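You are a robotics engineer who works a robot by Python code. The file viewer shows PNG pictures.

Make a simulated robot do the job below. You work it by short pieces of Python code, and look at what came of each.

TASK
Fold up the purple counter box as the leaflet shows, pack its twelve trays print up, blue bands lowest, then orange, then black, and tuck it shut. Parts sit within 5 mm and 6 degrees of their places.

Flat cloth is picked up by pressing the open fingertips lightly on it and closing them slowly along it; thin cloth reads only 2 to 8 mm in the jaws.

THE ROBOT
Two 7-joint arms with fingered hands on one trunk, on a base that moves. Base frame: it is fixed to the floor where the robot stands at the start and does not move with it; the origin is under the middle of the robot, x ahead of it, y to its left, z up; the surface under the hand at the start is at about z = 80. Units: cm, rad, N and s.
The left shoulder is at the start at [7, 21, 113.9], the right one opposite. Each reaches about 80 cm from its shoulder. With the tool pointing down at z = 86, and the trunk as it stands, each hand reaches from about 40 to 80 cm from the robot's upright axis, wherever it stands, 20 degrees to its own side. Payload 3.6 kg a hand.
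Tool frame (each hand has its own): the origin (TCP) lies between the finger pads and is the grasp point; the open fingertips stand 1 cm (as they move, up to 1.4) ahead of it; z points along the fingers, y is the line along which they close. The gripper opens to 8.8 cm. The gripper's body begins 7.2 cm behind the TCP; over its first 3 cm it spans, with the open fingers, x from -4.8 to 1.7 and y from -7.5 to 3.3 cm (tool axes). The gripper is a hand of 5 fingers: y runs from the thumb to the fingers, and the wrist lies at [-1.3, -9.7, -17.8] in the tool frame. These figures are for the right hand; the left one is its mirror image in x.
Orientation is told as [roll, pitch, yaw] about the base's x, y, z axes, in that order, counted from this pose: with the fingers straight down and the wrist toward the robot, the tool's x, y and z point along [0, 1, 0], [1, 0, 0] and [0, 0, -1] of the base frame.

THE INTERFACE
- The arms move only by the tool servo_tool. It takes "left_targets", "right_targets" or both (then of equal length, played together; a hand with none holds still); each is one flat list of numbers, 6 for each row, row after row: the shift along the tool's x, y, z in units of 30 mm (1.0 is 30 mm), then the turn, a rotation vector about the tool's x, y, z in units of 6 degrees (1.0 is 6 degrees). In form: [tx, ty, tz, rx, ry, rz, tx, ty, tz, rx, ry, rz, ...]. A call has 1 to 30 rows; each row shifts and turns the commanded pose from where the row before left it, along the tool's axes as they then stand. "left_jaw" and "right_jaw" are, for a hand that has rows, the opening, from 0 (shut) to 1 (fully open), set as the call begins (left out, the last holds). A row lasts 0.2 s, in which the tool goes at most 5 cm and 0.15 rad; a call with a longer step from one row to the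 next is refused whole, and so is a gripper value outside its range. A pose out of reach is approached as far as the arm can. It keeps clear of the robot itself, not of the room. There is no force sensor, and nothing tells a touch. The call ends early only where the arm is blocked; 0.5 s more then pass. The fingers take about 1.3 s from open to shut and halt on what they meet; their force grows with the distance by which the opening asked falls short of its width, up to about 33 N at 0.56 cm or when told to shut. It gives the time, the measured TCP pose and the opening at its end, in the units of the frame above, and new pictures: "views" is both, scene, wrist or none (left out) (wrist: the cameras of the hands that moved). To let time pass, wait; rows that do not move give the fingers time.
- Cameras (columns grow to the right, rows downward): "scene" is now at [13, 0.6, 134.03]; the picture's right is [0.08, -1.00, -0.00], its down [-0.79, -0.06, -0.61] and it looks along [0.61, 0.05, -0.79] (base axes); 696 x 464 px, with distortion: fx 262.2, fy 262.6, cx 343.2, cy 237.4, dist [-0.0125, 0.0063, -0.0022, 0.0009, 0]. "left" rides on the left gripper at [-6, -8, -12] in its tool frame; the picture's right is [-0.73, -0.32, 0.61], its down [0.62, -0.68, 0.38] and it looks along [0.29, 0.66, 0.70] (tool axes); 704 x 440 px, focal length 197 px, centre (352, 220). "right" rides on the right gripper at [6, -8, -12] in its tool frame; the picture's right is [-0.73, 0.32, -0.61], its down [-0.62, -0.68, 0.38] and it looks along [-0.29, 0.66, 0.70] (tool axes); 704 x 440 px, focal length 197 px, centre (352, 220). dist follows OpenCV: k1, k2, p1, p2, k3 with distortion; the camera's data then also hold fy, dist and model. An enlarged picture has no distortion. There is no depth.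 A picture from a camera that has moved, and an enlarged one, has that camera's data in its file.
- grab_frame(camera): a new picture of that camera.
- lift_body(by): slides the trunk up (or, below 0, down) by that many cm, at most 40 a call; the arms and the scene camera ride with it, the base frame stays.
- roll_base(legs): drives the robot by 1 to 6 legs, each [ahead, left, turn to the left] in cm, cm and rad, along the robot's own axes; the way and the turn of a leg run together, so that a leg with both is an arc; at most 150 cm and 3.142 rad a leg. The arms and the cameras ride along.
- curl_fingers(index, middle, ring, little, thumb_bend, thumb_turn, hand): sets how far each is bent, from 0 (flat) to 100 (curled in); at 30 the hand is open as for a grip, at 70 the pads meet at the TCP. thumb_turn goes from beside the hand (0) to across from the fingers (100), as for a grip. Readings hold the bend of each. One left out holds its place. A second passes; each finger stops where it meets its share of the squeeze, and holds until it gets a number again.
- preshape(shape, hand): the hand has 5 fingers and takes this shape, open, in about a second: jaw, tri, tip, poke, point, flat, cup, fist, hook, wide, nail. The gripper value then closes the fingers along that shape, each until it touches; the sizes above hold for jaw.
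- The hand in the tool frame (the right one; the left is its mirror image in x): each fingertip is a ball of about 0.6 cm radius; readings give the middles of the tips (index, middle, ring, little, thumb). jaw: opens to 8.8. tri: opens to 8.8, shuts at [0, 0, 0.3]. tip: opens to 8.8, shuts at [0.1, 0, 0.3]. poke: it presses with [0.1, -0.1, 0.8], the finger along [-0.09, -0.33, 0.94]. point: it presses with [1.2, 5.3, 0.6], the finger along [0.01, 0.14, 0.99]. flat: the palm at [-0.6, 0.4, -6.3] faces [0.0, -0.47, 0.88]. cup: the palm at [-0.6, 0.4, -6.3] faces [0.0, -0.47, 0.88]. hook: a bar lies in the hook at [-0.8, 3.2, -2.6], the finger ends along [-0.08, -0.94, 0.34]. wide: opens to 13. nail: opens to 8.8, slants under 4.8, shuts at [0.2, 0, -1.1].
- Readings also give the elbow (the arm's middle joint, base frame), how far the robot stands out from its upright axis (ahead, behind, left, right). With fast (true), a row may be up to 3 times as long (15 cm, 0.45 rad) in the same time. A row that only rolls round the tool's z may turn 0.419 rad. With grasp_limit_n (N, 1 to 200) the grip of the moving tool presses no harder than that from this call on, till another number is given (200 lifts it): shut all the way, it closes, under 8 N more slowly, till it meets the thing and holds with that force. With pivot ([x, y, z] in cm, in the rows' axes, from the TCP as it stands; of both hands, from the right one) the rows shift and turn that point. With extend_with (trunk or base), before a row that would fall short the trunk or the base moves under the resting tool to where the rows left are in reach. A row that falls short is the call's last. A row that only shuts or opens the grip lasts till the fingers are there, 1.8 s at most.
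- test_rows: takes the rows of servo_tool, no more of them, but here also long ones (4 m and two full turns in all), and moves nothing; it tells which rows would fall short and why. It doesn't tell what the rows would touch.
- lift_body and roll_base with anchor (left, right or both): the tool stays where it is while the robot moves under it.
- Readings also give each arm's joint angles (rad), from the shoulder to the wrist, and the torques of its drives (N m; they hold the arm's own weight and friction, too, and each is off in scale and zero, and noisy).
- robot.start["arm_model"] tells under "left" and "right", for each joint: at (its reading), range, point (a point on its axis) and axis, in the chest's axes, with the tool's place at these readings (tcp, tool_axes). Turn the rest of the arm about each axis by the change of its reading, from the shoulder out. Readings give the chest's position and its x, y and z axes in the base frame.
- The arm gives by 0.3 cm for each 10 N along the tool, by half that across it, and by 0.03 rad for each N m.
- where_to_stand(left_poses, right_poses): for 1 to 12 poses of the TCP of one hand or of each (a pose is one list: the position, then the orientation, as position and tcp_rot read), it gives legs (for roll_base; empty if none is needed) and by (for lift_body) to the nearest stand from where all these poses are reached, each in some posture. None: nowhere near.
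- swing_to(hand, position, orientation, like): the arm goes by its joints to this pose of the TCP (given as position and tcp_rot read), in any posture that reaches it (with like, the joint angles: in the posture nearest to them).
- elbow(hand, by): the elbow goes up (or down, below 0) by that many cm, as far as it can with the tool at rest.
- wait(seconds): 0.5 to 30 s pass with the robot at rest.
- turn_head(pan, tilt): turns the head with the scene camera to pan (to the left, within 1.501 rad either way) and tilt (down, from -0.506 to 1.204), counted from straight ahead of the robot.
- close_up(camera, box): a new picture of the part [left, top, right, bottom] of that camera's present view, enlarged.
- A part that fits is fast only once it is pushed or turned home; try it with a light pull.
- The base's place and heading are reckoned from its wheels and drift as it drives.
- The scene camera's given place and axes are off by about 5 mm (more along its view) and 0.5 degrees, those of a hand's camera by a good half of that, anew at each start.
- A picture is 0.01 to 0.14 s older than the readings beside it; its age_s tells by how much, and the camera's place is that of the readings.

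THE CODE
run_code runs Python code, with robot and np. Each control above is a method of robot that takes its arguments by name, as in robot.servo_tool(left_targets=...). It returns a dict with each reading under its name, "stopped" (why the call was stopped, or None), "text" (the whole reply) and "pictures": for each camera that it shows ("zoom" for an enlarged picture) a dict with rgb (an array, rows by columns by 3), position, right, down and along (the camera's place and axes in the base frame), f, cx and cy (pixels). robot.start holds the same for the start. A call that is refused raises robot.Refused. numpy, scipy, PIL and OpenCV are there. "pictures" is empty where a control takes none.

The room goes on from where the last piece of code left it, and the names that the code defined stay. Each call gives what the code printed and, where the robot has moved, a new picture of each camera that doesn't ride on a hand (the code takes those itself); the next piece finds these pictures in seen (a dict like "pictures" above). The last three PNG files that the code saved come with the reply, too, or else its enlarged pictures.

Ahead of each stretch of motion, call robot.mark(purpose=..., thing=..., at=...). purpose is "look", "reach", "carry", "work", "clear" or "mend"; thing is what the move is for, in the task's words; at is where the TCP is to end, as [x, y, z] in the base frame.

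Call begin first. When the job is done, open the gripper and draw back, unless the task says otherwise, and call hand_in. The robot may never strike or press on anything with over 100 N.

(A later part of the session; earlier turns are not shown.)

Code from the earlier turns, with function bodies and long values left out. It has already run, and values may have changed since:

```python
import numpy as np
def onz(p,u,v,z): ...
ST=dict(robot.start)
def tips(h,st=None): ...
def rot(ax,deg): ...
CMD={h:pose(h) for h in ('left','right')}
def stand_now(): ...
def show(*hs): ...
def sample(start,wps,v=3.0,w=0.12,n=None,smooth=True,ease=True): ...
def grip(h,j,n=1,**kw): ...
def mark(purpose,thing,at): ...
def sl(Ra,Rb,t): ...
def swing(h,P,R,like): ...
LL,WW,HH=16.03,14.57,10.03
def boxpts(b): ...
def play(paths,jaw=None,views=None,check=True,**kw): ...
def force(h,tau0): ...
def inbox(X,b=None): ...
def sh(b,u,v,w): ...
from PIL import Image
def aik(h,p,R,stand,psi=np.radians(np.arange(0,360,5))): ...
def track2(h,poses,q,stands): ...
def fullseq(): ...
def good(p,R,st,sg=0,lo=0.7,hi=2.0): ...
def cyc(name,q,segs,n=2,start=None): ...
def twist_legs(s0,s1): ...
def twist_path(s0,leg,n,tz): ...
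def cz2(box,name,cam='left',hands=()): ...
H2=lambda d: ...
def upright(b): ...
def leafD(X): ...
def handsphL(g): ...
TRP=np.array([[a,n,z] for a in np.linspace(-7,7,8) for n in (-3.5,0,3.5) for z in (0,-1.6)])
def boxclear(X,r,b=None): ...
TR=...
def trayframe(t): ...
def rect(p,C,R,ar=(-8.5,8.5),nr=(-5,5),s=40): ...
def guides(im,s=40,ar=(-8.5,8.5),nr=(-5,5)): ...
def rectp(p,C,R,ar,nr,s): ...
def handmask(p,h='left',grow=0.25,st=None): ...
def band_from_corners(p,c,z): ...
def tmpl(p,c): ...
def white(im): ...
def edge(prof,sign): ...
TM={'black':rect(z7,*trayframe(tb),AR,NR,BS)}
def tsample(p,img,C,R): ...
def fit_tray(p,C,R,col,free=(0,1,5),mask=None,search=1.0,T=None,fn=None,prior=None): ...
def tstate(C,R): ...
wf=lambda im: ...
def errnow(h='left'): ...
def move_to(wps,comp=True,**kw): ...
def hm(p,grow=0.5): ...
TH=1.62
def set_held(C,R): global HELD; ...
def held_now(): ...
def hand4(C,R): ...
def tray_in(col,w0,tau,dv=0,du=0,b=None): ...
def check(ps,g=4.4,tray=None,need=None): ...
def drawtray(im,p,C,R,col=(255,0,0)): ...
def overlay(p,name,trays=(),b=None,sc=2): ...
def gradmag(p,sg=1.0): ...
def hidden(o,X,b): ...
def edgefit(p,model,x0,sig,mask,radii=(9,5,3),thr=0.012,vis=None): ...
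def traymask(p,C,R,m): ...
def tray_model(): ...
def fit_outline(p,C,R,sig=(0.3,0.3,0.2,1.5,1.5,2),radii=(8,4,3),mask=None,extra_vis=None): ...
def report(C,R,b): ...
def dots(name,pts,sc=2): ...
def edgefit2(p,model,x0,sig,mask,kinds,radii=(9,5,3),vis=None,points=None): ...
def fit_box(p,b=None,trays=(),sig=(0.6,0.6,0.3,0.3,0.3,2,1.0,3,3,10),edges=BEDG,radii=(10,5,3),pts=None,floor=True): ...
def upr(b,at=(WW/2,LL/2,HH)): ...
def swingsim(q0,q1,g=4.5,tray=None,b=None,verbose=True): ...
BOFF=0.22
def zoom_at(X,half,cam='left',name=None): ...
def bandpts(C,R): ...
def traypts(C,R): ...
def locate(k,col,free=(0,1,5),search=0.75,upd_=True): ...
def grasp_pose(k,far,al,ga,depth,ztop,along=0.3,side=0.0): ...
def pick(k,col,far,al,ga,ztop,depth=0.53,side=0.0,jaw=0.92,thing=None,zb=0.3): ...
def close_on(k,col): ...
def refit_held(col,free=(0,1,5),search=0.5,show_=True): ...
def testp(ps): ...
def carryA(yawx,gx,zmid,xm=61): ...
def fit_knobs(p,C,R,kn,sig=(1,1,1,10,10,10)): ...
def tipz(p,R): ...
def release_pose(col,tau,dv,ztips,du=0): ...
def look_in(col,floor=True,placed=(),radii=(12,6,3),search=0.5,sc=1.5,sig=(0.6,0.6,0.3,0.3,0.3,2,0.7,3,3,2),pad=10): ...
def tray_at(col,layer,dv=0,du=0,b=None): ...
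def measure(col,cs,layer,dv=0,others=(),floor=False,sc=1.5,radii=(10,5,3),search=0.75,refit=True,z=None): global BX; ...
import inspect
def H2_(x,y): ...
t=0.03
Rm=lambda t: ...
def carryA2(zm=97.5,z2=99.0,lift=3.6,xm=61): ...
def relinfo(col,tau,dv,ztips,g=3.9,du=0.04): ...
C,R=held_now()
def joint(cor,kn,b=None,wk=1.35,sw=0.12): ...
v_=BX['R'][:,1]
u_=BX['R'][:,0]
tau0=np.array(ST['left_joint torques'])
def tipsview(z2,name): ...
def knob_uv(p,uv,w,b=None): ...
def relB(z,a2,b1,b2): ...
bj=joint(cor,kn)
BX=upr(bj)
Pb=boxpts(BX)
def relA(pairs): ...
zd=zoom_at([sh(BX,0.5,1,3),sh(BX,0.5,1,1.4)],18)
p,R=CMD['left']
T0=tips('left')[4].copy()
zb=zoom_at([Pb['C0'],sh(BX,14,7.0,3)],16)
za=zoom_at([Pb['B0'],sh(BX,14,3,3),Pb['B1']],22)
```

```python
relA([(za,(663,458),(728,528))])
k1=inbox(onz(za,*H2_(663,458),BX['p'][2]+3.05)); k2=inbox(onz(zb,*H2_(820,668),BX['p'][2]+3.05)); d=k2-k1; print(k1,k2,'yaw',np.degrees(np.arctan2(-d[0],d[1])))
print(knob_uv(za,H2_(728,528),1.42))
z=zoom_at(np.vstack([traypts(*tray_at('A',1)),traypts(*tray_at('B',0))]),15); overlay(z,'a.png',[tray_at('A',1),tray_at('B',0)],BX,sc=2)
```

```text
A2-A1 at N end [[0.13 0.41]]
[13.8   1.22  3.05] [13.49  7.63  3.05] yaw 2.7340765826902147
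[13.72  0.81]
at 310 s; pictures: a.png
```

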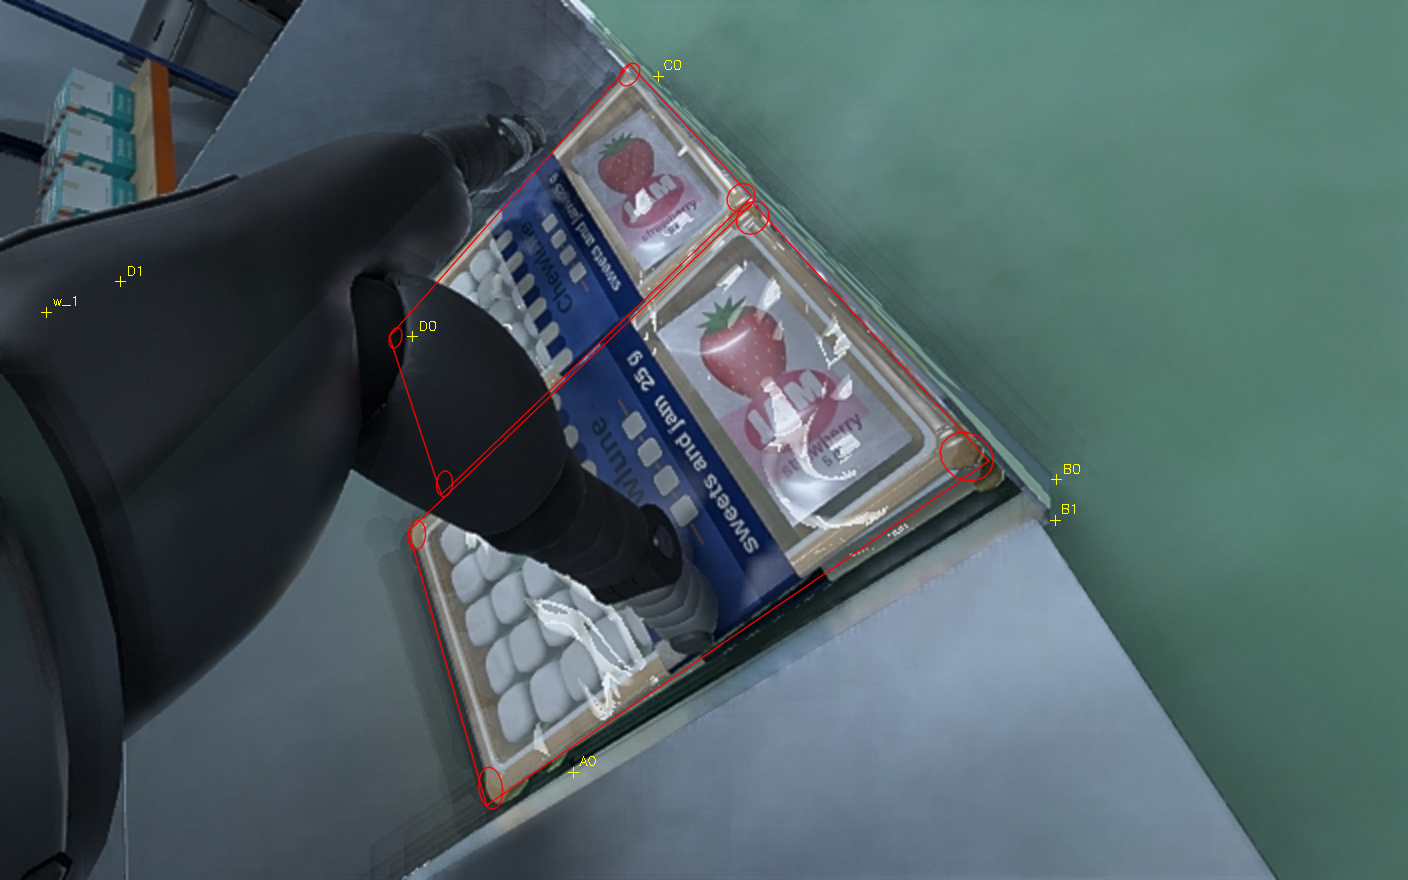

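```python
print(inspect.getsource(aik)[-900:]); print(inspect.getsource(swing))
TR['blueFL']=[80.1,-6.5,82.42,-1.4]
Pg,Rg,d=grasp_pose('blueFL',False,6,0,0.55,82.12,side=0.25); print(Pg,d)
Ppre=Pg+[0,0,6.5]
qn=np.array([1.27,1.47,-1.89,1.31,0.92,-0.59,1.47])
o=track2('left',[(Ppre,Rg)]*4,qn,stand_now()); q1=o[-1]['q']; print(q1.round(2),o[-1]['m'],o[-1]['err'])
p,R=CMD['left']
for top in ([62.5,16,99],[63,12,101],[64,6,101]):
    ps=sample(CMD['left'],[(p+[0,-0.3,2.5],R),(p+[-0.1,-1.0,9],R@rot([1,0,0],4)),(np.array(top,float),R@rot([1,0,0],12))],v=3.5); o=check(ps,4.7); print(top); swingsim(o[-1]['q'],q1,verbose=(top[0]==62.5))
```

```text
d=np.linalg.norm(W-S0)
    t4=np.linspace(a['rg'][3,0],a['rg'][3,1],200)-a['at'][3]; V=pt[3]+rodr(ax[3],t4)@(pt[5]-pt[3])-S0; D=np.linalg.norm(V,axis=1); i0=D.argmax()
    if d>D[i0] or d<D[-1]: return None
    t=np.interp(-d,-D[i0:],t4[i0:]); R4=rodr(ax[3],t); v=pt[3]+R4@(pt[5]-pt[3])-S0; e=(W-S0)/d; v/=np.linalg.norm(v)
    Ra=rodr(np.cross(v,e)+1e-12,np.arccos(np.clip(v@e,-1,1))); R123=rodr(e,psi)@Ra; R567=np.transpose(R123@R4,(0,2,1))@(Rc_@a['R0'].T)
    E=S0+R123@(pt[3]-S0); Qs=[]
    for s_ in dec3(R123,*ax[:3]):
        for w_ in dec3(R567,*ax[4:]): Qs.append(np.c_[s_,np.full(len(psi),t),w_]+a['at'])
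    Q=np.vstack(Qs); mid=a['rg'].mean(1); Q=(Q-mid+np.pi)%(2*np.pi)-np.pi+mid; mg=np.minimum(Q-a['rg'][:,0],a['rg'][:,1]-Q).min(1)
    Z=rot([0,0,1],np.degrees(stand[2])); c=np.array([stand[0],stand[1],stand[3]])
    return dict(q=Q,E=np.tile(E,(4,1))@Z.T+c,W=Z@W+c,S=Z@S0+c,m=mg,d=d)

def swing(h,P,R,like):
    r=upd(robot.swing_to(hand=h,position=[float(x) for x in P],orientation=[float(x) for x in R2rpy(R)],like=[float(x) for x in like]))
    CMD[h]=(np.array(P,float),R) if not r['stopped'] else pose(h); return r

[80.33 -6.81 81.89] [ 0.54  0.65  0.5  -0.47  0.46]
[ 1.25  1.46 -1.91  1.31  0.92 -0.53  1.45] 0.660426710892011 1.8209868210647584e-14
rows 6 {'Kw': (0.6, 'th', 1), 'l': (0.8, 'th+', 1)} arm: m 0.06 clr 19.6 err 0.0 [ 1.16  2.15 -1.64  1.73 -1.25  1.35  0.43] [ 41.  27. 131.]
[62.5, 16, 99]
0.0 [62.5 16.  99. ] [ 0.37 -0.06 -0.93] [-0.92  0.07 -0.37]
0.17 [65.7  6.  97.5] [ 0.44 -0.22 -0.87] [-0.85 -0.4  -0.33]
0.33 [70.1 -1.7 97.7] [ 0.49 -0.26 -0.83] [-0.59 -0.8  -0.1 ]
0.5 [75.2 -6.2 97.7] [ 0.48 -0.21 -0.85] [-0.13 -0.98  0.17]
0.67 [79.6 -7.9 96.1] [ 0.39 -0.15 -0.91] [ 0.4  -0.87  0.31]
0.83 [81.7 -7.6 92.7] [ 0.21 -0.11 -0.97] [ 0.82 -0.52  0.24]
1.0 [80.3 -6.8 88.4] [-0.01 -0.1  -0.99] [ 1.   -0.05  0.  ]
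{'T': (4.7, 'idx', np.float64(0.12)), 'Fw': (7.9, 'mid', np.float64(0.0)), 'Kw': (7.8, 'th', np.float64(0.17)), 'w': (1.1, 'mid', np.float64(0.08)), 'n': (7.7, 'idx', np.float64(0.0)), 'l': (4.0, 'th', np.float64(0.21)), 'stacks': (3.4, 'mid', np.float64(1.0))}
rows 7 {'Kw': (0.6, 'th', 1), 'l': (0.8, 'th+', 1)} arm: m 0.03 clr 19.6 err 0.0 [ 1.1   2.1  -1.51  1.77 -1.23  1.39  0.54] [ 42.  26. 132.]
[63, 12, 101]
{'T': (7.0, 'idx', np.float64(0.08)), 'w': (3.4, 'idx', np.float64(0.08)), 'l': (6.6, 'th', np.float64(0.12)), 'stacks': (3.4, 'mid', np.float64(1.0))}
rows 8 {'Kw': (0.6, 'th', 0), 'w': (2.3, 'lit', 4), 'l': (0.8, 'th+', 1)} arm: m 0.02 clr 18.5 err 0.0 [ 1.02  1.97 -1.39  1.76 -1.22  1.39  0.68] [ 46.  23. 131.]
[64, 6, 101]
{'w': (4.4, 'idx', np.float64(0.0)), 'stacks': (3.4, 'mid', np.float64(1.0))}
at 310 s; pictures: none, as the robot has not moved
```

```python
mark('clear','blue trays in the box',p+[0,-1,10])
ps=[(p+[0,-0.25,1.6],R),(p+[0,-0.6,4.6],R@rot([1,0,0],2)),(p+[0,-1.0,7.8],R@rot([1,0,0],5)),(p+[-0.2,-1.5,10.0],R@rot([1,0,0],8))]
o=check(ps,4.7)
play({'left':ps}); show('left'); print(ST['left_bend'],np.array(ST['left_fingertips'])[4])
Pb=boxpts(BX)
z=zoom_at([Pb[k] for k in ('A1','B1','C1','D1','A0','B0','C0')],10); overlay(z,'a.png',[tray_at('A',1),tray_at('B',0)],BX,sc=2)
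zb=zoom_at([Pb['C0'],Pb['B0'],Pb['A0']],14); overlay(zb,'b.png',sc=2)
```

```text
rows 4 {'Kw': (0.6, 'th', 1), 'l': (0.9, 'th+', 1)} arm: m 0.15 clr 19.5 err 0.0 [ 1.17  2.   -1.81  1.57 -1.2   1.27  0.36] [ 44.  25. 129.]
left p [63.08 15.94 93.14] z [ 0.3  -0.05 -0.95] y [-0.95  0.07 -0.31] err [-0.03 -0.03  0.04] 0.2deg gap 11.45 q [ 1.05  2.   -1.75  1.58 -1.14  1.22  0.34]
[0.0, 0.0, 0.0, 0.0, 32.0, 100.0] [ 0.8  -4.49  0.12]
at 312 s; pictures: scene, a.png, b.png
```

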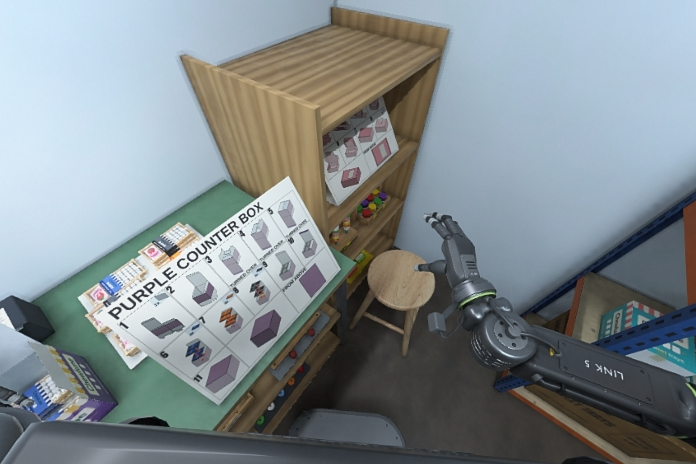

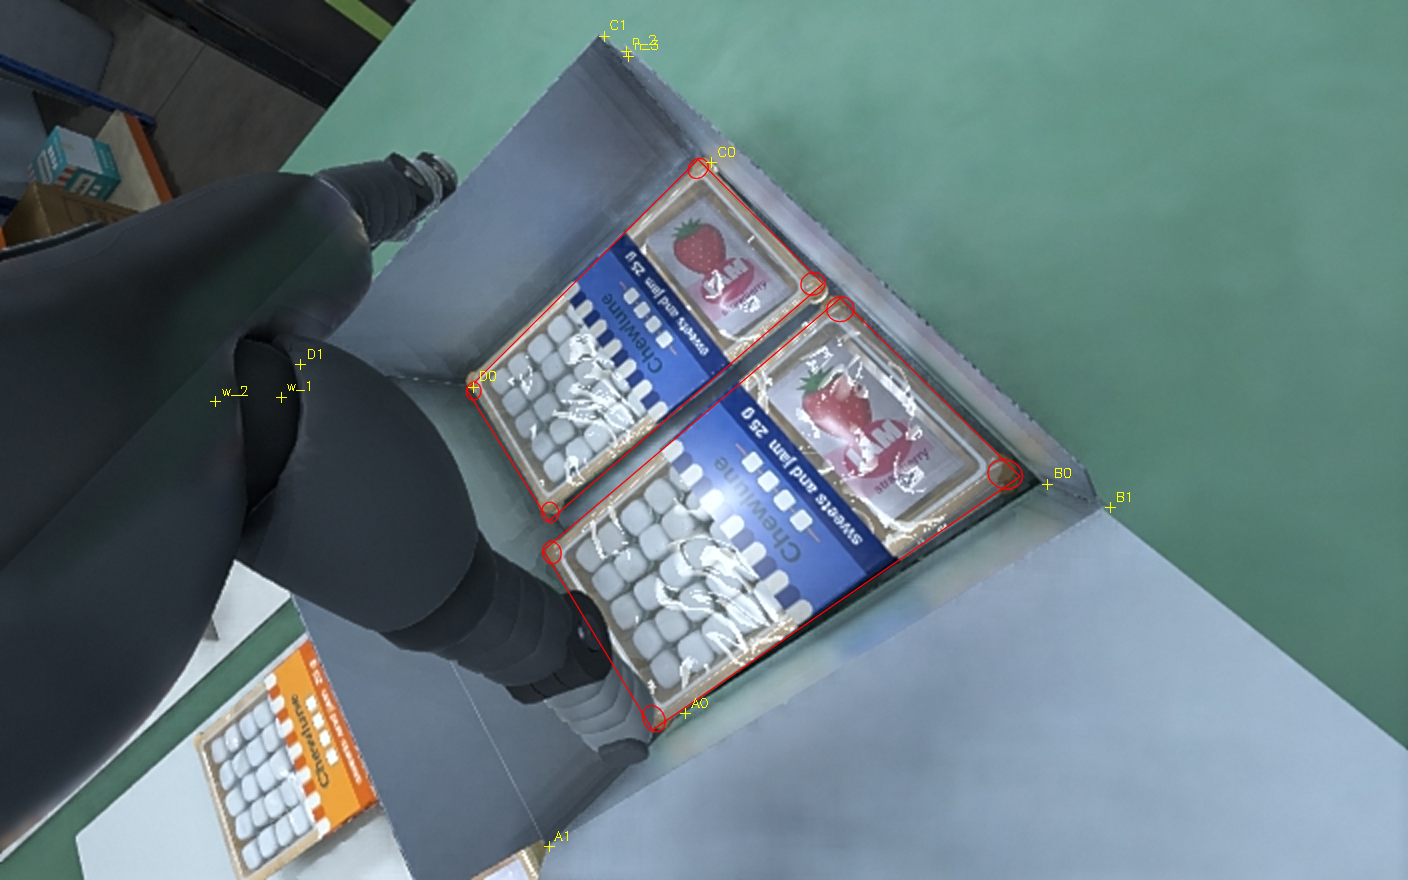

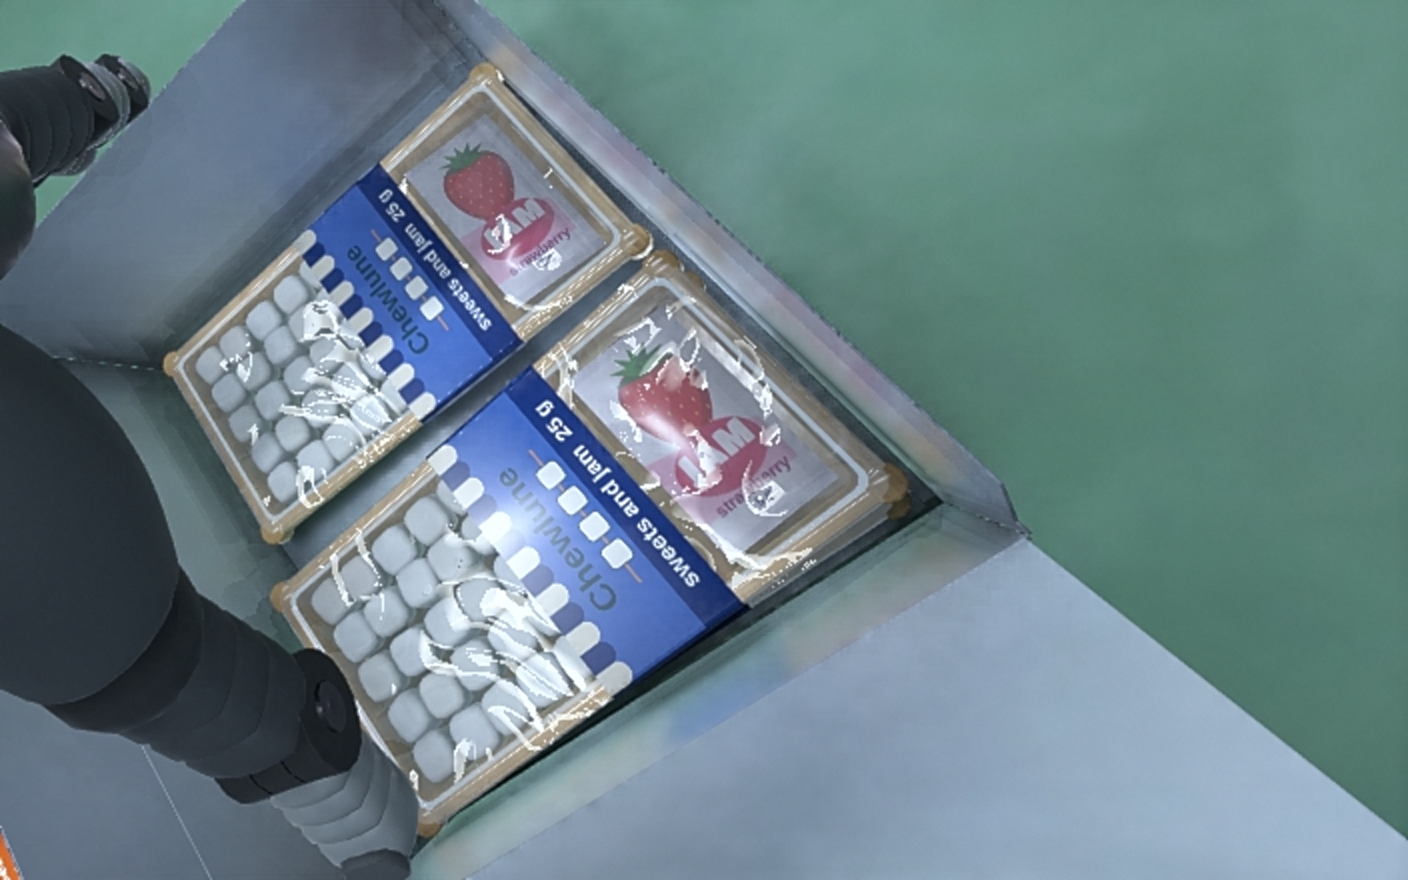

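```python
cor=[(zb,(WW-t,t,0.0),H2_(941,501)),(zb,(WW-t,t,HH),H2_(1026,534)),(z,(WW-t,LL-t,HH),H2_(602,38)),(z,(t,t,HH),H2_(548,845))]
kn=[('A2',zb,(1,-1),H2_(886,485)),('A2',zb,(1,1),H2_(660,268)),('A2',zb,(-1,1),H2_(287,598)),('A2',zb,(-1,-1),H2_(430,820)),('B1',zb,(1,-1),H2_(634,240)),('B1',zb,(1,1),H2_(485,78)),('B1',zb,(-1,1),H2_(175,363)),('B1',zb,(-1,-1),H2_(274,527))]
bj=joint(cor,kn); print(bj['p'],bj['phi']); BX=upr(bj); BX['l']=-41
p,R=CMD['left']
ps=sample(CMD['left'],[(p+[-0.1,-0.5,3.2],R@rot([1,0,0],1.5)),(np.array([63,12.5,100.5]),R@rot([1,0,0],4))],v=3.0); o=check(ps,4.7,need={'*':0.8})
res=swingsim(o[-1]['q'],q1,verbose=False)
mark('reach','fourth blue tray',Ppre)
play({'left':ps},jaw={'left':0.88},grasp_limit_n=8); print(ST['left_bend'],np.array(ST['left_fingertips']))
res=swingsim(np.array(ST['left_joint angles']),q1,verbose=False)
if min(v[0] for v in res.values())>2:
    swing('left',Ppre,Rg,q1); show('left'); print(ST['left_bend'],np.array(ST['left_fingertips']))
    zz,C2,R2=locate('blueFL','blue'); locate('bkML','black') if 'black' in TM else print(TM.keys())
    z=zoom_at(np.vstack([traypts(*trayframe(TR['blueFL'])),tips('left')]),15); overlay(z,'a.png',[trayframe(TR['blueFL']),trayframe(TR['bkML'])],sc=2)
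```

```text
[-0.05 -0.07 -0.05 -0.12  0.32  0.14 -0.11 -0.1 ] {'A2': array([7.26, 3.98, 2.66]), 'B1': array([ 7.45, 12.17, -0.68])}
[ 0.4  0.3 -0.4  0.1 -0.1  0.1  0.5 -0.4  0.1 -0.5  0.9  0.  -0.5  0.6 -0.8 -0.  -0.1 -0.5  0.2 -0.3  0.   0.3 -0.4  0.5  1.1 -1.1]
[68.57  8.37 80.31] 92.19497859299095
rows 4 {} arm: m 0.08 clr 20.7 err 0.0 [ 1.04  2.1  -1.51  1.75 -1.2   1.34  0.51] [ 42.  26. 133.]
{'T': (6.4, 'idx', np.float64(0.08)), 'w': (2.6, 'idx', np.float64(0.08)), 'l': (6.0, 'th', np.float64(0.12)), 'stacks': (3.7, 'mid', np.float64(1.0))}
[33.0, 35.0, 35.0, 35.0, 35.0, 98.0] [[-0.54  4.6   0.29]
 [ 0.9   4.48  0.26]
 [ 2.3   4.49 -0.01]
 [ 3.63  4.41 -1.44]
 [ 0.06 -4.52  0.25]]
{'T': (6.0, 'idx', np.float64(0.08)), 'w': (2.1, 'idx', np.float64(0.08)), 'l': (4.9, 'th', np.float64(0.21)), 'stacks': (3.7, 'mid', np.float64(1.0))}
left p [80.29 -6.78 88.34] z [-0.01 -0.1  -0.99] y [ 1.   -0.05 -0.  ] err [-0.04  0.03 -0.05] 0.2deg gap 7.88 q [ 1.14  1.47 -1.79  1.3   0.91 -0.53  1.45]
[32.0, 35.0, 35.0, 35.0, 35.0, 98.0] [[-0.52  4.71  0.33]
 [ 0.9   4.48  0.26]
 [ 2.3   4.49 -0.01]
 [ 3.63  4.41 -1.44]
 [ 0.02 -4.48  0.12]]
blueFL [79.97, -6.45, 82.42, -1.14] ncc 0.98 seen 0.65
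bkML [71.31, -4.21, 83.68, -1.11] ncc 0.91 seen 0.64
at 316 s; pictures: scene, a.png
```

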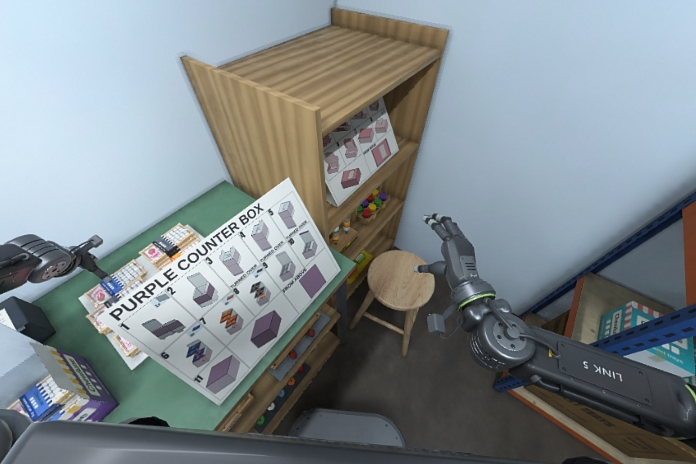

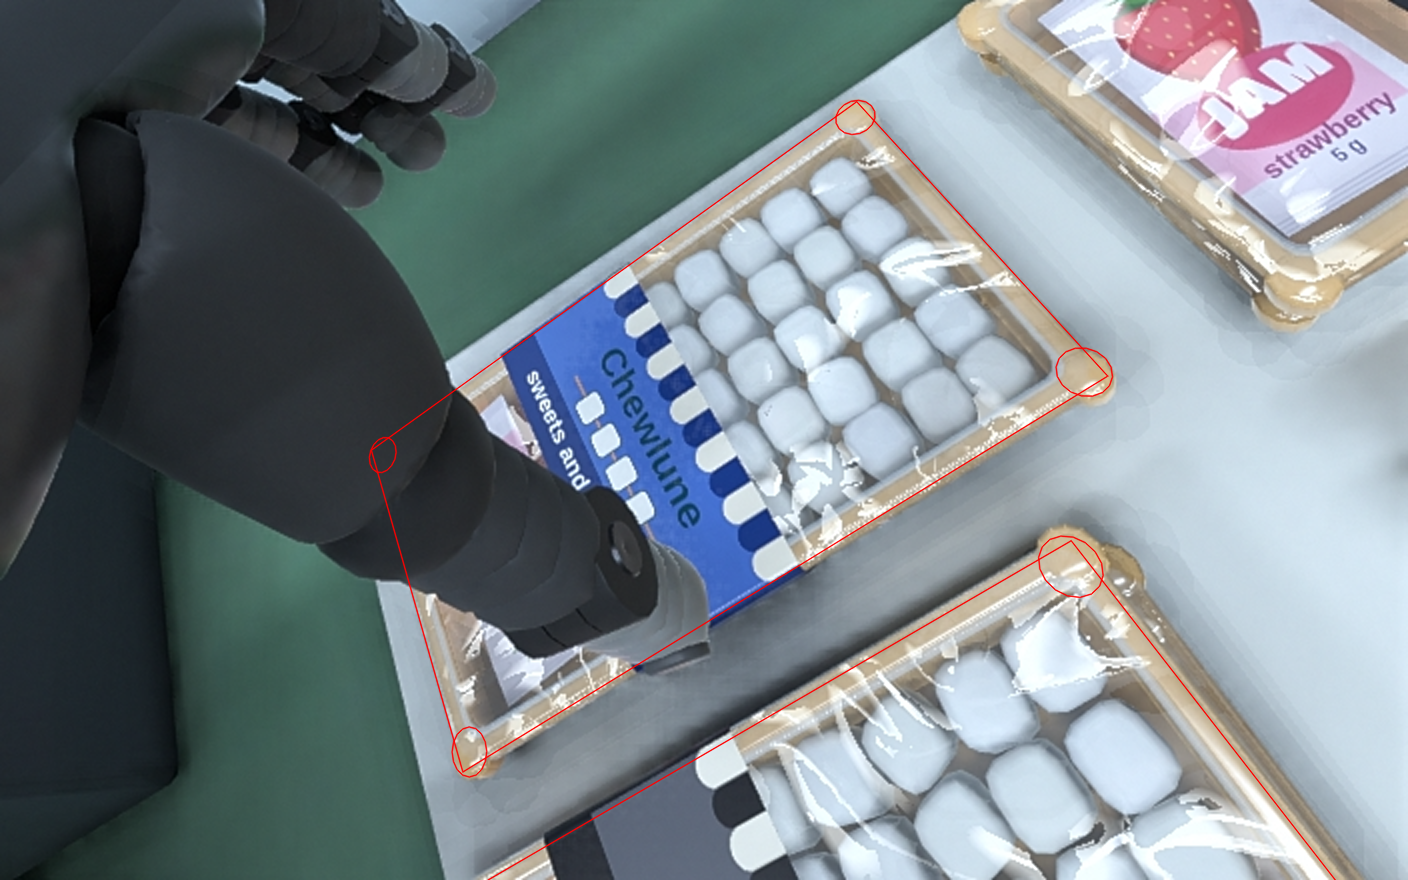

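```python
TR['bkML'][2]=84.05; locate('bkML','black')
pick('blueFL','blue',False,6,0,82.12,depth=0.5,side=0.05,jaw=0.88,thing='fourth blue tray')
print(np.array(ST['left_fingertips']).round(2), HELD[0].round(2))
```

```text
bkML [71.31, -4.39, 84.05, -1.11] ncc 0.93 seen 0.63
rows 5 {} arm: m 0.72 clr 8.9 err 0.0 [ 1.    1.31 -1.84  1.12  0.8  -0.39  1.66] [ 53.   9. 120.]
off [ 0.05 -0.06 -0.15] depths [ 0.61  0.69  0.57 -0.71  0.45]
gap 6.68 band [-0.03 -0.09  1.31] 0.95 0.20
[[-0.48  3.82  0.3 ]
 [ 0.87  3.96  0.35]
 [ 2.34  3.76  0.05]
 [ 3.42  3.61 -1.08]
 [-0.1  -3.8   0.25]] [ 0.27  0.09 -0.62]
at 319 s; pictures: scene, a.png
```

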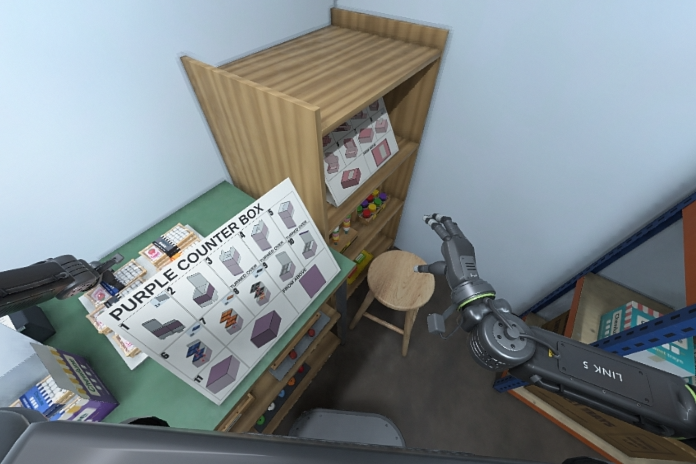

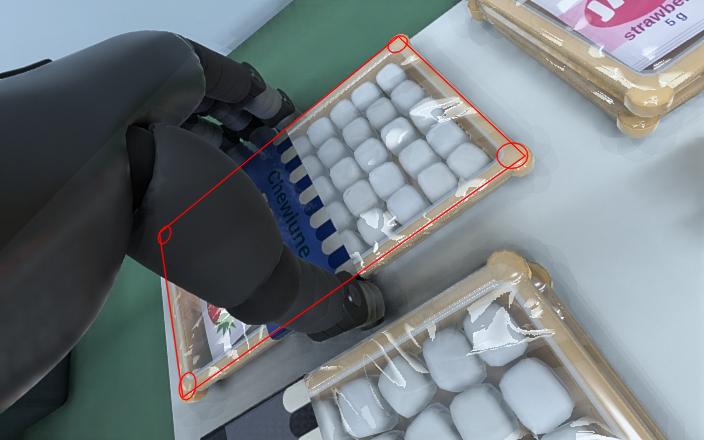

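```python
P_,R_=CMD['left']; ENT=hand4(*tray_in('B',14.8,18,dv=-2))
wps=[(P_+[0.1,0,4.0],R_),(np.array([73.5,-6.5,92.5]),sl(R_,ENT[1],0.3)),(np.array([63.5,-3.5,97.7]),sl(R_,ENT[1],0.7)),(np.array([59.5,6,98.6]),sl(R_,ENT[1],0.95)),ENT]
ps=sample(CMD['left'],wps,v=3.2,w=0.1); o=check(ps,3.9,tray=HELD,need={'*':0.6}); print(testp(ps)); print(traylow(ps)[:5])
mark('carry','fourth blue tray',ENT[0]); play({'left':ps}); show('left')
z,bf=look_in('blue',floor=False,placed=[tray_at('A',1),tray_at('B',0)],sig=(0.3,0.3,0.2,0.2,0.2,1,0.4,1,1,2))
C,R=held_now(); report(C,R,BX)
```

```text
rows 16 {'w': (0.9, 'tray', 15)} arm: m 0.18 clr 8.6 err 0.0 [ 1.18  2.39 -1.84  1.99  1.52 -0.63  0.63] [ 34.  30. 133.]
every row is in reach
Traceback (most recent call last):
  File "code245", line 4, in <module>
    ps=sample(CMD['left'],wps,v=3.2,w=0.1); o=check(ps,3.9,tray=HELD,need={'*':0.6}); print(testp(ps)); print(traylow(ps)[:5])
                                                                                                              ^^^^^^^
NameError: name 'traylow' is not defined
at 319 s; pictures: scene
```

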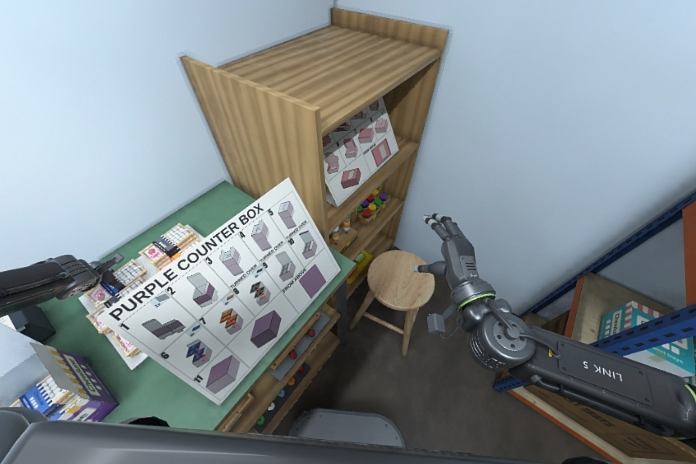

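```python
def traylow(ps): return [((p+R@HELD[0])[:2].round(1).tolist(),round(float((p+(HELD[0]+TRP@HELD[1].T)@R.T)[:,2].min()),1)) for p,R in ps]
print(traylow(ps)[:5])
mark('carry','fourth blue tray',ENT[0]); play({'left':ps}); show('left')
z,bf=look_in('blue',floor=False,placed=[tray_at('A',1),tray_at('B',0)],sig=(0.3,0.3,0.2,0.2,0.2,1,0.4,1,1,2))
C,R=held_now(); report(C,R,BX)
```

```text
[([80.2, -6.5], 82.6), ([80.2, -6.5], 85.6), ([78.4, -6.4], 87.9), ([76.0, -6.3], 89.7), ([73.5, -6.2], 91.3)]
left p [59.51 15.76 97.15] z [-0.31 -0.09 -0.94] y [ 0.95 -0.09 -0.31] err [ 0.09  0.17 -0.06] 0.1deg gap 6.45 q [ 1.18  2.4  -1.84  1.99  1.52 -0.63  0.62]
band [ 0.18 -0.05 -1.51] 0.98 0.17
tray fit d [-0.06  0.11  0.12 -0.15  2.46  0.01] med 0.28 inl 1.00 n 45
box fit d [ 0.13 -0.17  0.11  0.03  0.01 -0.06 -0.19 -0.44 -0.03  0.  ] med 0.19 inl 1.00 [48, 0, 2]
centre uvw [ 7.75  9.44 17.37] gapT [0.61 0.83] gapN [-0.07 -0.29] yaw 0.9 roll 17.8 pitch -2.7 phi 92.0
centre uvw [ 7.61  9.3  17.48] gapT [0.46 0.7 ] gapN [ 0.08 -0.16] yaw 0.8 roll 17.8 pitch -2.7 phi 92.2
at 322 s; pictures: scene, a.png
```

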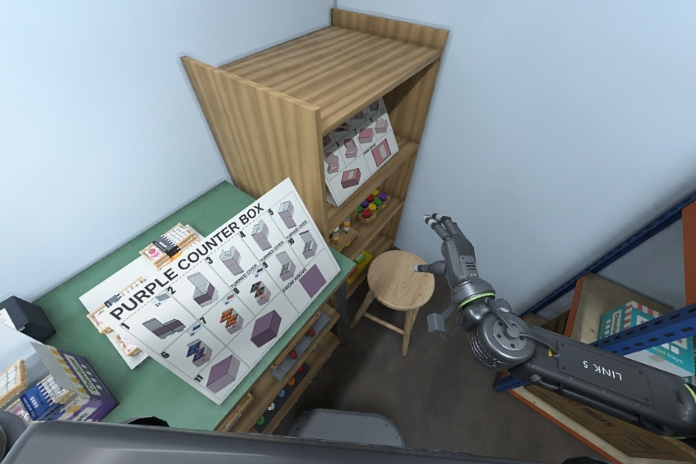

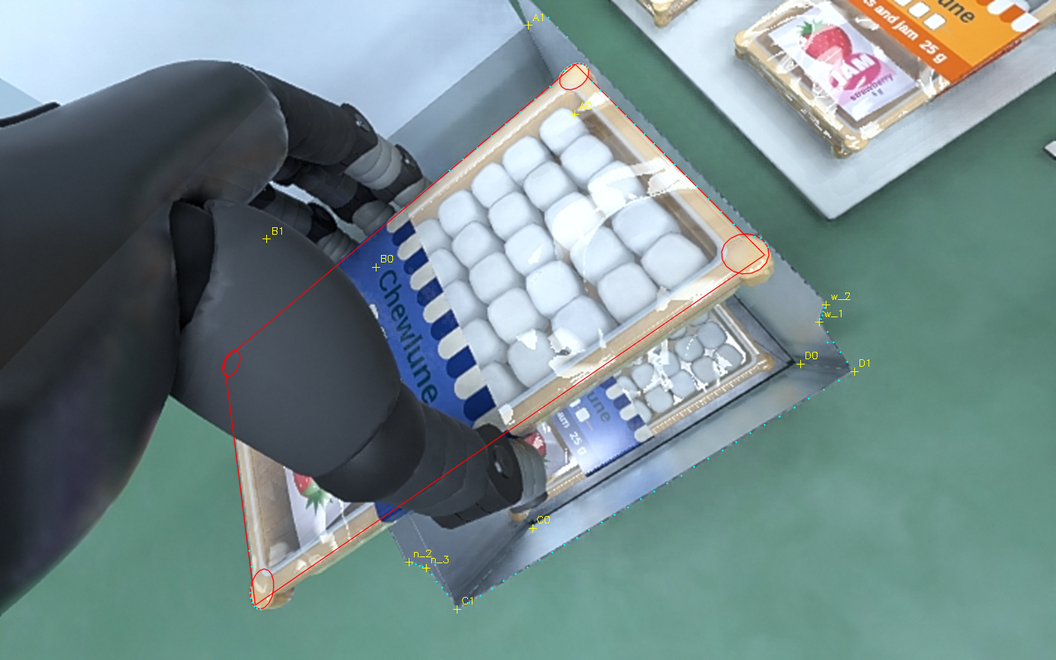

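```python
BX=upr(bf); BX['l']=-41
rp,rR=relinfo('B',23,0.0,84.3,du=0.0)
e,E=errnow(); ecomp=np.array([0.03,0.03,0.0])
wps=[hand4(*tray_in('B',13.2,19,dv=-1.9)),hand4(*tray_in('B',10.5,20,dv=-1.4)),hand4(*tray_in('B',7,22,dv=-0.6)),(rp+[0.15,0,0.8],rR)]
ps=sample(CMD['left'],[(p-ecomp,E.T@R) for p,R in wps],v=2.0); o=check(ps,3.9,tray=HELD,need={'*':0.0}); print(testp(ps))
mark('carry','fourth blue tray',rp); play({'left':ps}); show('left')
z,bf=look_in('blue',floor=True,placed=[tray_at('A',1),tray_at('B',0)],sig=(0.3,0.3,0.2,0.2,0.2,1,0.4,0.5,0.5,2),radii=(20,10,5,3))
C,R=held_now(); report(C,R,BX)
```

```text
tau 23 dv 0.0 TCP [57.76 15.41 86.11] pivot v,w [8.98 3.66] ->centre v 11.98 tips v [ 7.99  8.07 15.1 ] {'Fw': (0.34, 'th')}
rows 7 {'T': (0.2, 'tray', 3), 'N': (0.2, 'tray', 4), 'Fw': (0.5, 'th', 6), 'w': (0.2, 'tray', 3), 'n': (0.3, 'tray', 4)} arm: m 0.22 clr 17.4 err 0.0 [ 1.24  2.14 -2.15  1.84  1.3  -0.48  0.86] [ 40.  28. 129.]
every row is in reach
left p [57.78 15.47 87.03] z [-0.4  -0.05 -0.92] y [ 0.92 -0.06 -0.39] err [-0.1   0.09  0.12] 0.1deg gap 6.63 q [ 1.26  2.17 -2.16  1.85  1.32 -0.49  0.83]
band [-0.02 -0.01  1.84] 0.98 0.16
tray fit d [ 0.07 -0.08 -0.18 -0.05  0.6  -0.31] med 0.26 inl 0.86 n 44
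box fit d [-0.05 -0.02  0.14 -0.03 -0.45  0.05  0.02 -0.23 -0.01 -0.  ] med 0.48 inl 0.97 [65, 12, 0]
centre uvw [ 7.47 11.01  6.93] gapT [0.49 0.4 ] gapN [0.04 0.13] yaw 3.0 roll 23.5 pitch -0.1 phi 92.0
centre uvw [ 7.44 11.08  7.04] gapT [0.46 0.36] gapN [0.06 0.16] yaw 3.0 roll 23.1 pitch -0.1 phi 92.0
at 324 s; pictures: scene, a.png
```

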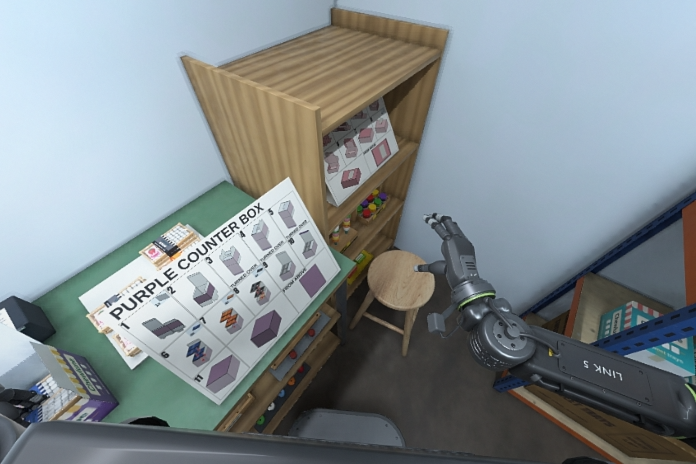

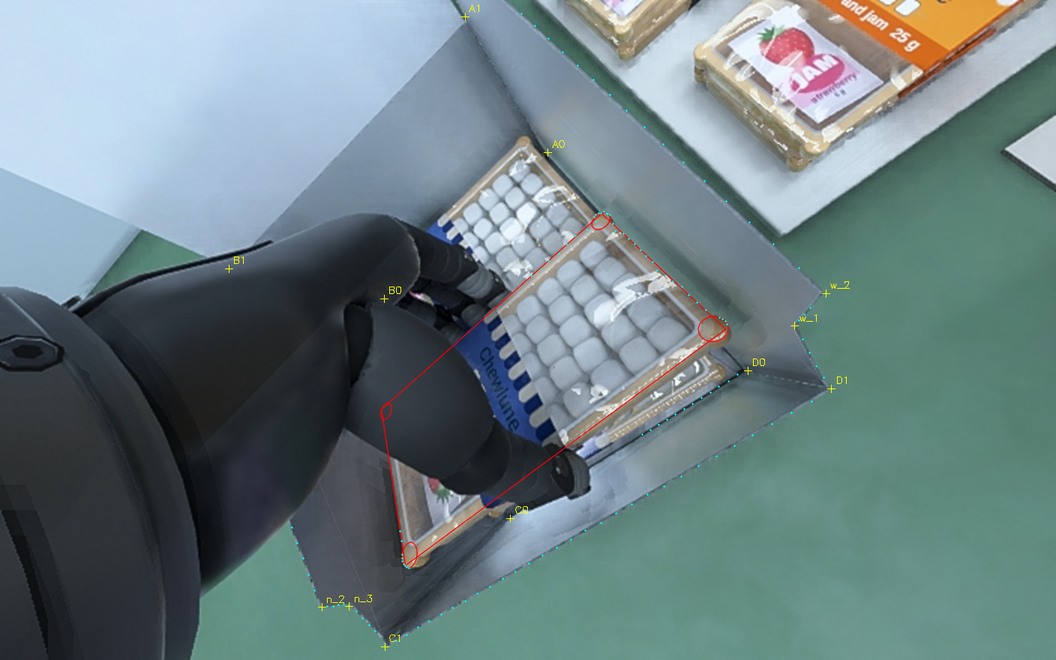

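```python
def look_in(col,floor=True,placed=(),radii=(12,6,3),search=0.5,sc=1.5,sig=(0.3,0.3,0.2,0.2,0.2,1,0.4,0.5,0.5,2),pad=10):
    C,R=held_now(); zz=zoom_at(bandpts(C,R),10)
    Cb,Rb2,ncc,fr,x=fit_tray(zz,C+BOFF*R[:,0],R,col,free=(0,1),mask=hm(zz),search=search); print('band',x.round(2),'%.2f %.2f'%(ncc,fr))
    if ncc>0.6: C,R=Cb-BOFF*Rb2[:,0],Rb2
    zt=zoom_at(traypts(C,R),8)
    (C,R),tg1=fit_outline(zt,C,R,sig=(0.2,0.2,0.1,1,2,2),radii=(12,6,3)); set_held(C,R); overlay(zt,'b.png',[(C,R)]); dots('b.png',tg1)
    P=boxpts(BX); z=zoom_at(np.vstack([traypts(C,R),[P[k] for k in ('A1','B1','C1','D1')]]),pad)
    bf,tg2=fit_box(z,BX,[(C,R)]+list(placed),radii=radii,floor=floor,sig=sig); report(C,R,bf)
    overlay(z,'a.png',[(C,R)],bf); dots('a.png',tg2)
    for f_ in ('a.png','b.png'): im=Image.open(f_); im.resize((int(im.width*sc/2),int(im.height*sc/2)),Image.LANCZOS).save(f_)
    return z,bf
C,R=held_now(); set_held(C,R@rot([0,0,1],-0.8))
z,bf=look_in('blue',floor=True,placed=[tray_at('A',1),tray_at('B',0)],radii=(20,10,5,3))
```

```text
band [ 0.02 -0.05] 0.98 0.16
tray fit d [-0.01  0.05  0.01  0.3   0.32  0.76] med 0.39 inl 0.98 n 45
box fit d [-0.05 -0.02  0.14 -0.03 -0.45  0.05  0.02 -0.24 -0.02  0.  ] med 0.37 inl 0.96 [65, 12, 0]
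centre uvw [ 7.47 11.01  6.94] gapT [0.49 0.4 ] gapN [0.04 0.12] yaw 3.1 roll 23.8 pitch -0.4 phi 92.0
at 324 s; pictures: a.png, b.png
```

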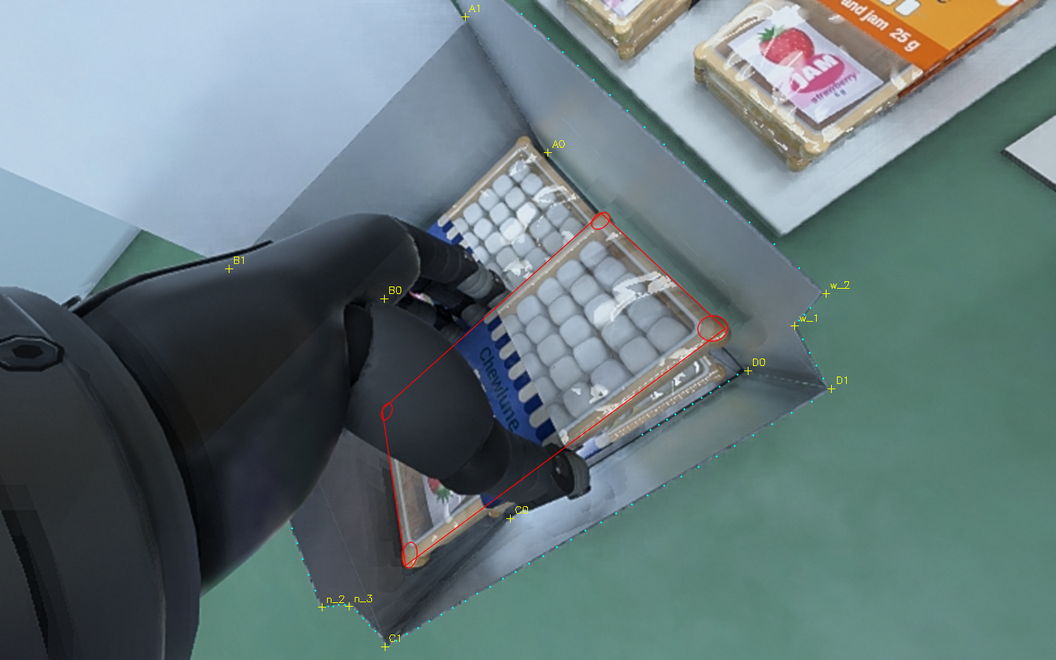

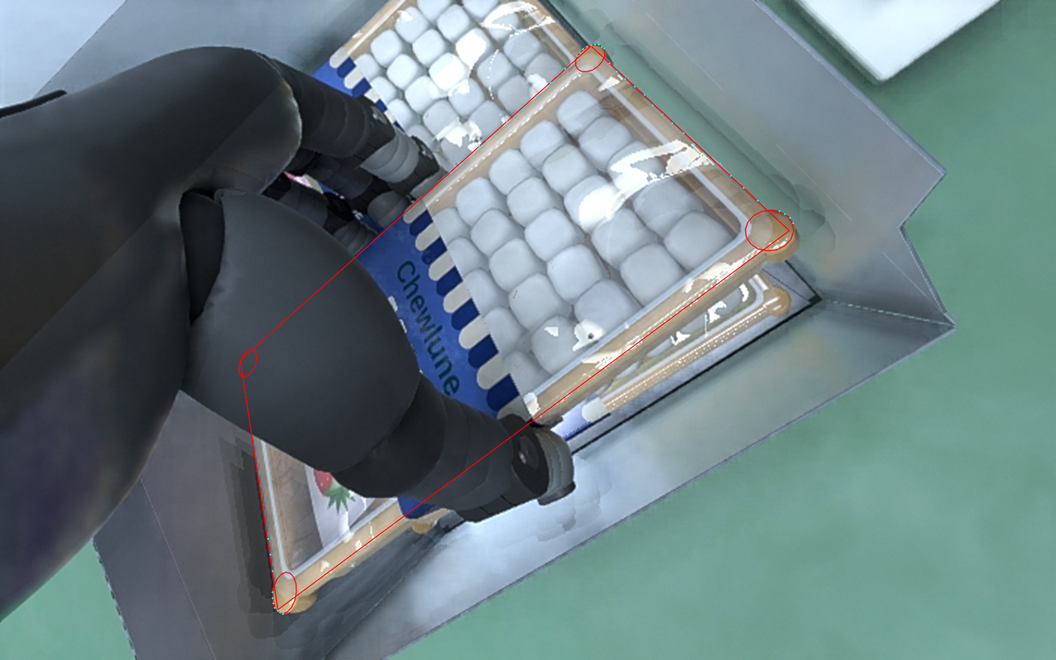

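```python
BX=upr(bf); BX['l']=-41
rp,rR=relinfo('B',23,0.0,84.3,du=0.0)
def pred(col):
    C,R=held_now(); s=1 if col=='B' else -1; piv=C+R@[0,-s*3.43,-TH]; Y=inbox(piv); Rr=BX['R'].T@R; c=inbox(C+R@[0,0,-TH/2])
    print('pivot w %.2f -> v %.2f'%(Y[2],Y[1]+s*3.43),'u %.2f'%(c[0]-c[1]/np.tan(np.radians(BX['phi']))),'yaw %.1f'%np.degrees(np.arctan2(Rr[1,0],Rr[0,0])),'tips z',tips('left')[:3,2].round(2),'thumb v %.2f'%inbox(tips('left')[4])[1])
e,E=errnow()
play({'left':sample(CMD['left'],[(rp-0.5*e,E.T@rR)],n=2)}); show('left'); pred('B')
```

```text
tau 23 dv 0.0 TCP [57.64 15.33 86.18] pivot v,w [8.98 3.41] ->centre v 11.98 tips v [ 8.04  7.92 15.02] {'Fw': (0.3, 'th')}
left p [57.74 15.46 86.24] z [-0.39 -0.03 -0.92] y [ 0.92 -0.08 -0.39] err [0.05 0.18 0.12] 0.1deg gap 6.49 q [ 1.26  2.15 -2.19  1.84  1.28 -0.46  0.84]
pivot w 3.30 -> v 11.92 u 7.45 yaw 1.6 tips z [84.47 84.47 84.52] thumb v 14.96
at 325 s; pictures: scene
```

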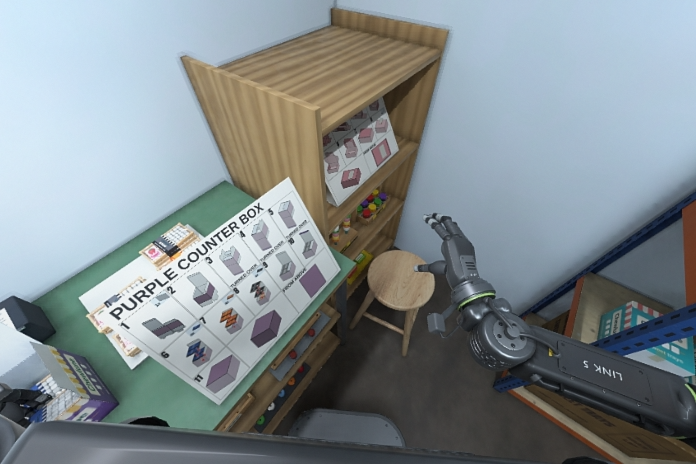

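```python
p,R=CMD['left']
play({'left':[(p+[-0.13,-0.2,-0.13],R)]}); pred('B')
grip('left',0.9); print(ST['left_bend'],np.array(ST['left_fingertips']),inbox(tips('left')).round(2))
Pb=boxpts(BX)
z=zoom_at([Pb[k] for k in ('A0','D0','C0','D1')]+[sh(BX,14,15,3),sh(BX,0,0,3)],12); overlay(z,'a.png',[tray_at('A',1),tray_at('B',1)],BX,sc=2)
```

```text
pivot w 3.13 -> v 11.98 u 7.13 yaw 1.6 tips z [84.27 84.3  84.35] thumb v 15.11
[35.0, 36.0, 36.0, 41.0, 33.0, 98.0] [[-0.51  4.47  0.27]
 [ 0.94  4.32  0.45]
 [ 2.25  4.34  0.18]
 [ 3.59  3.87 -1.21]
 [ 0.03 -4.29  0.31]] [[ 5.59  7.44  3.56]
 [ 7.03  7.64  3.36]
 [ 8.35  7.51  3.52]
 [ 9.78  7.39  4.9 ]
 [ 6.38 15.51  6.9 ]]
at 327 s; pictures: scene, a.png
```

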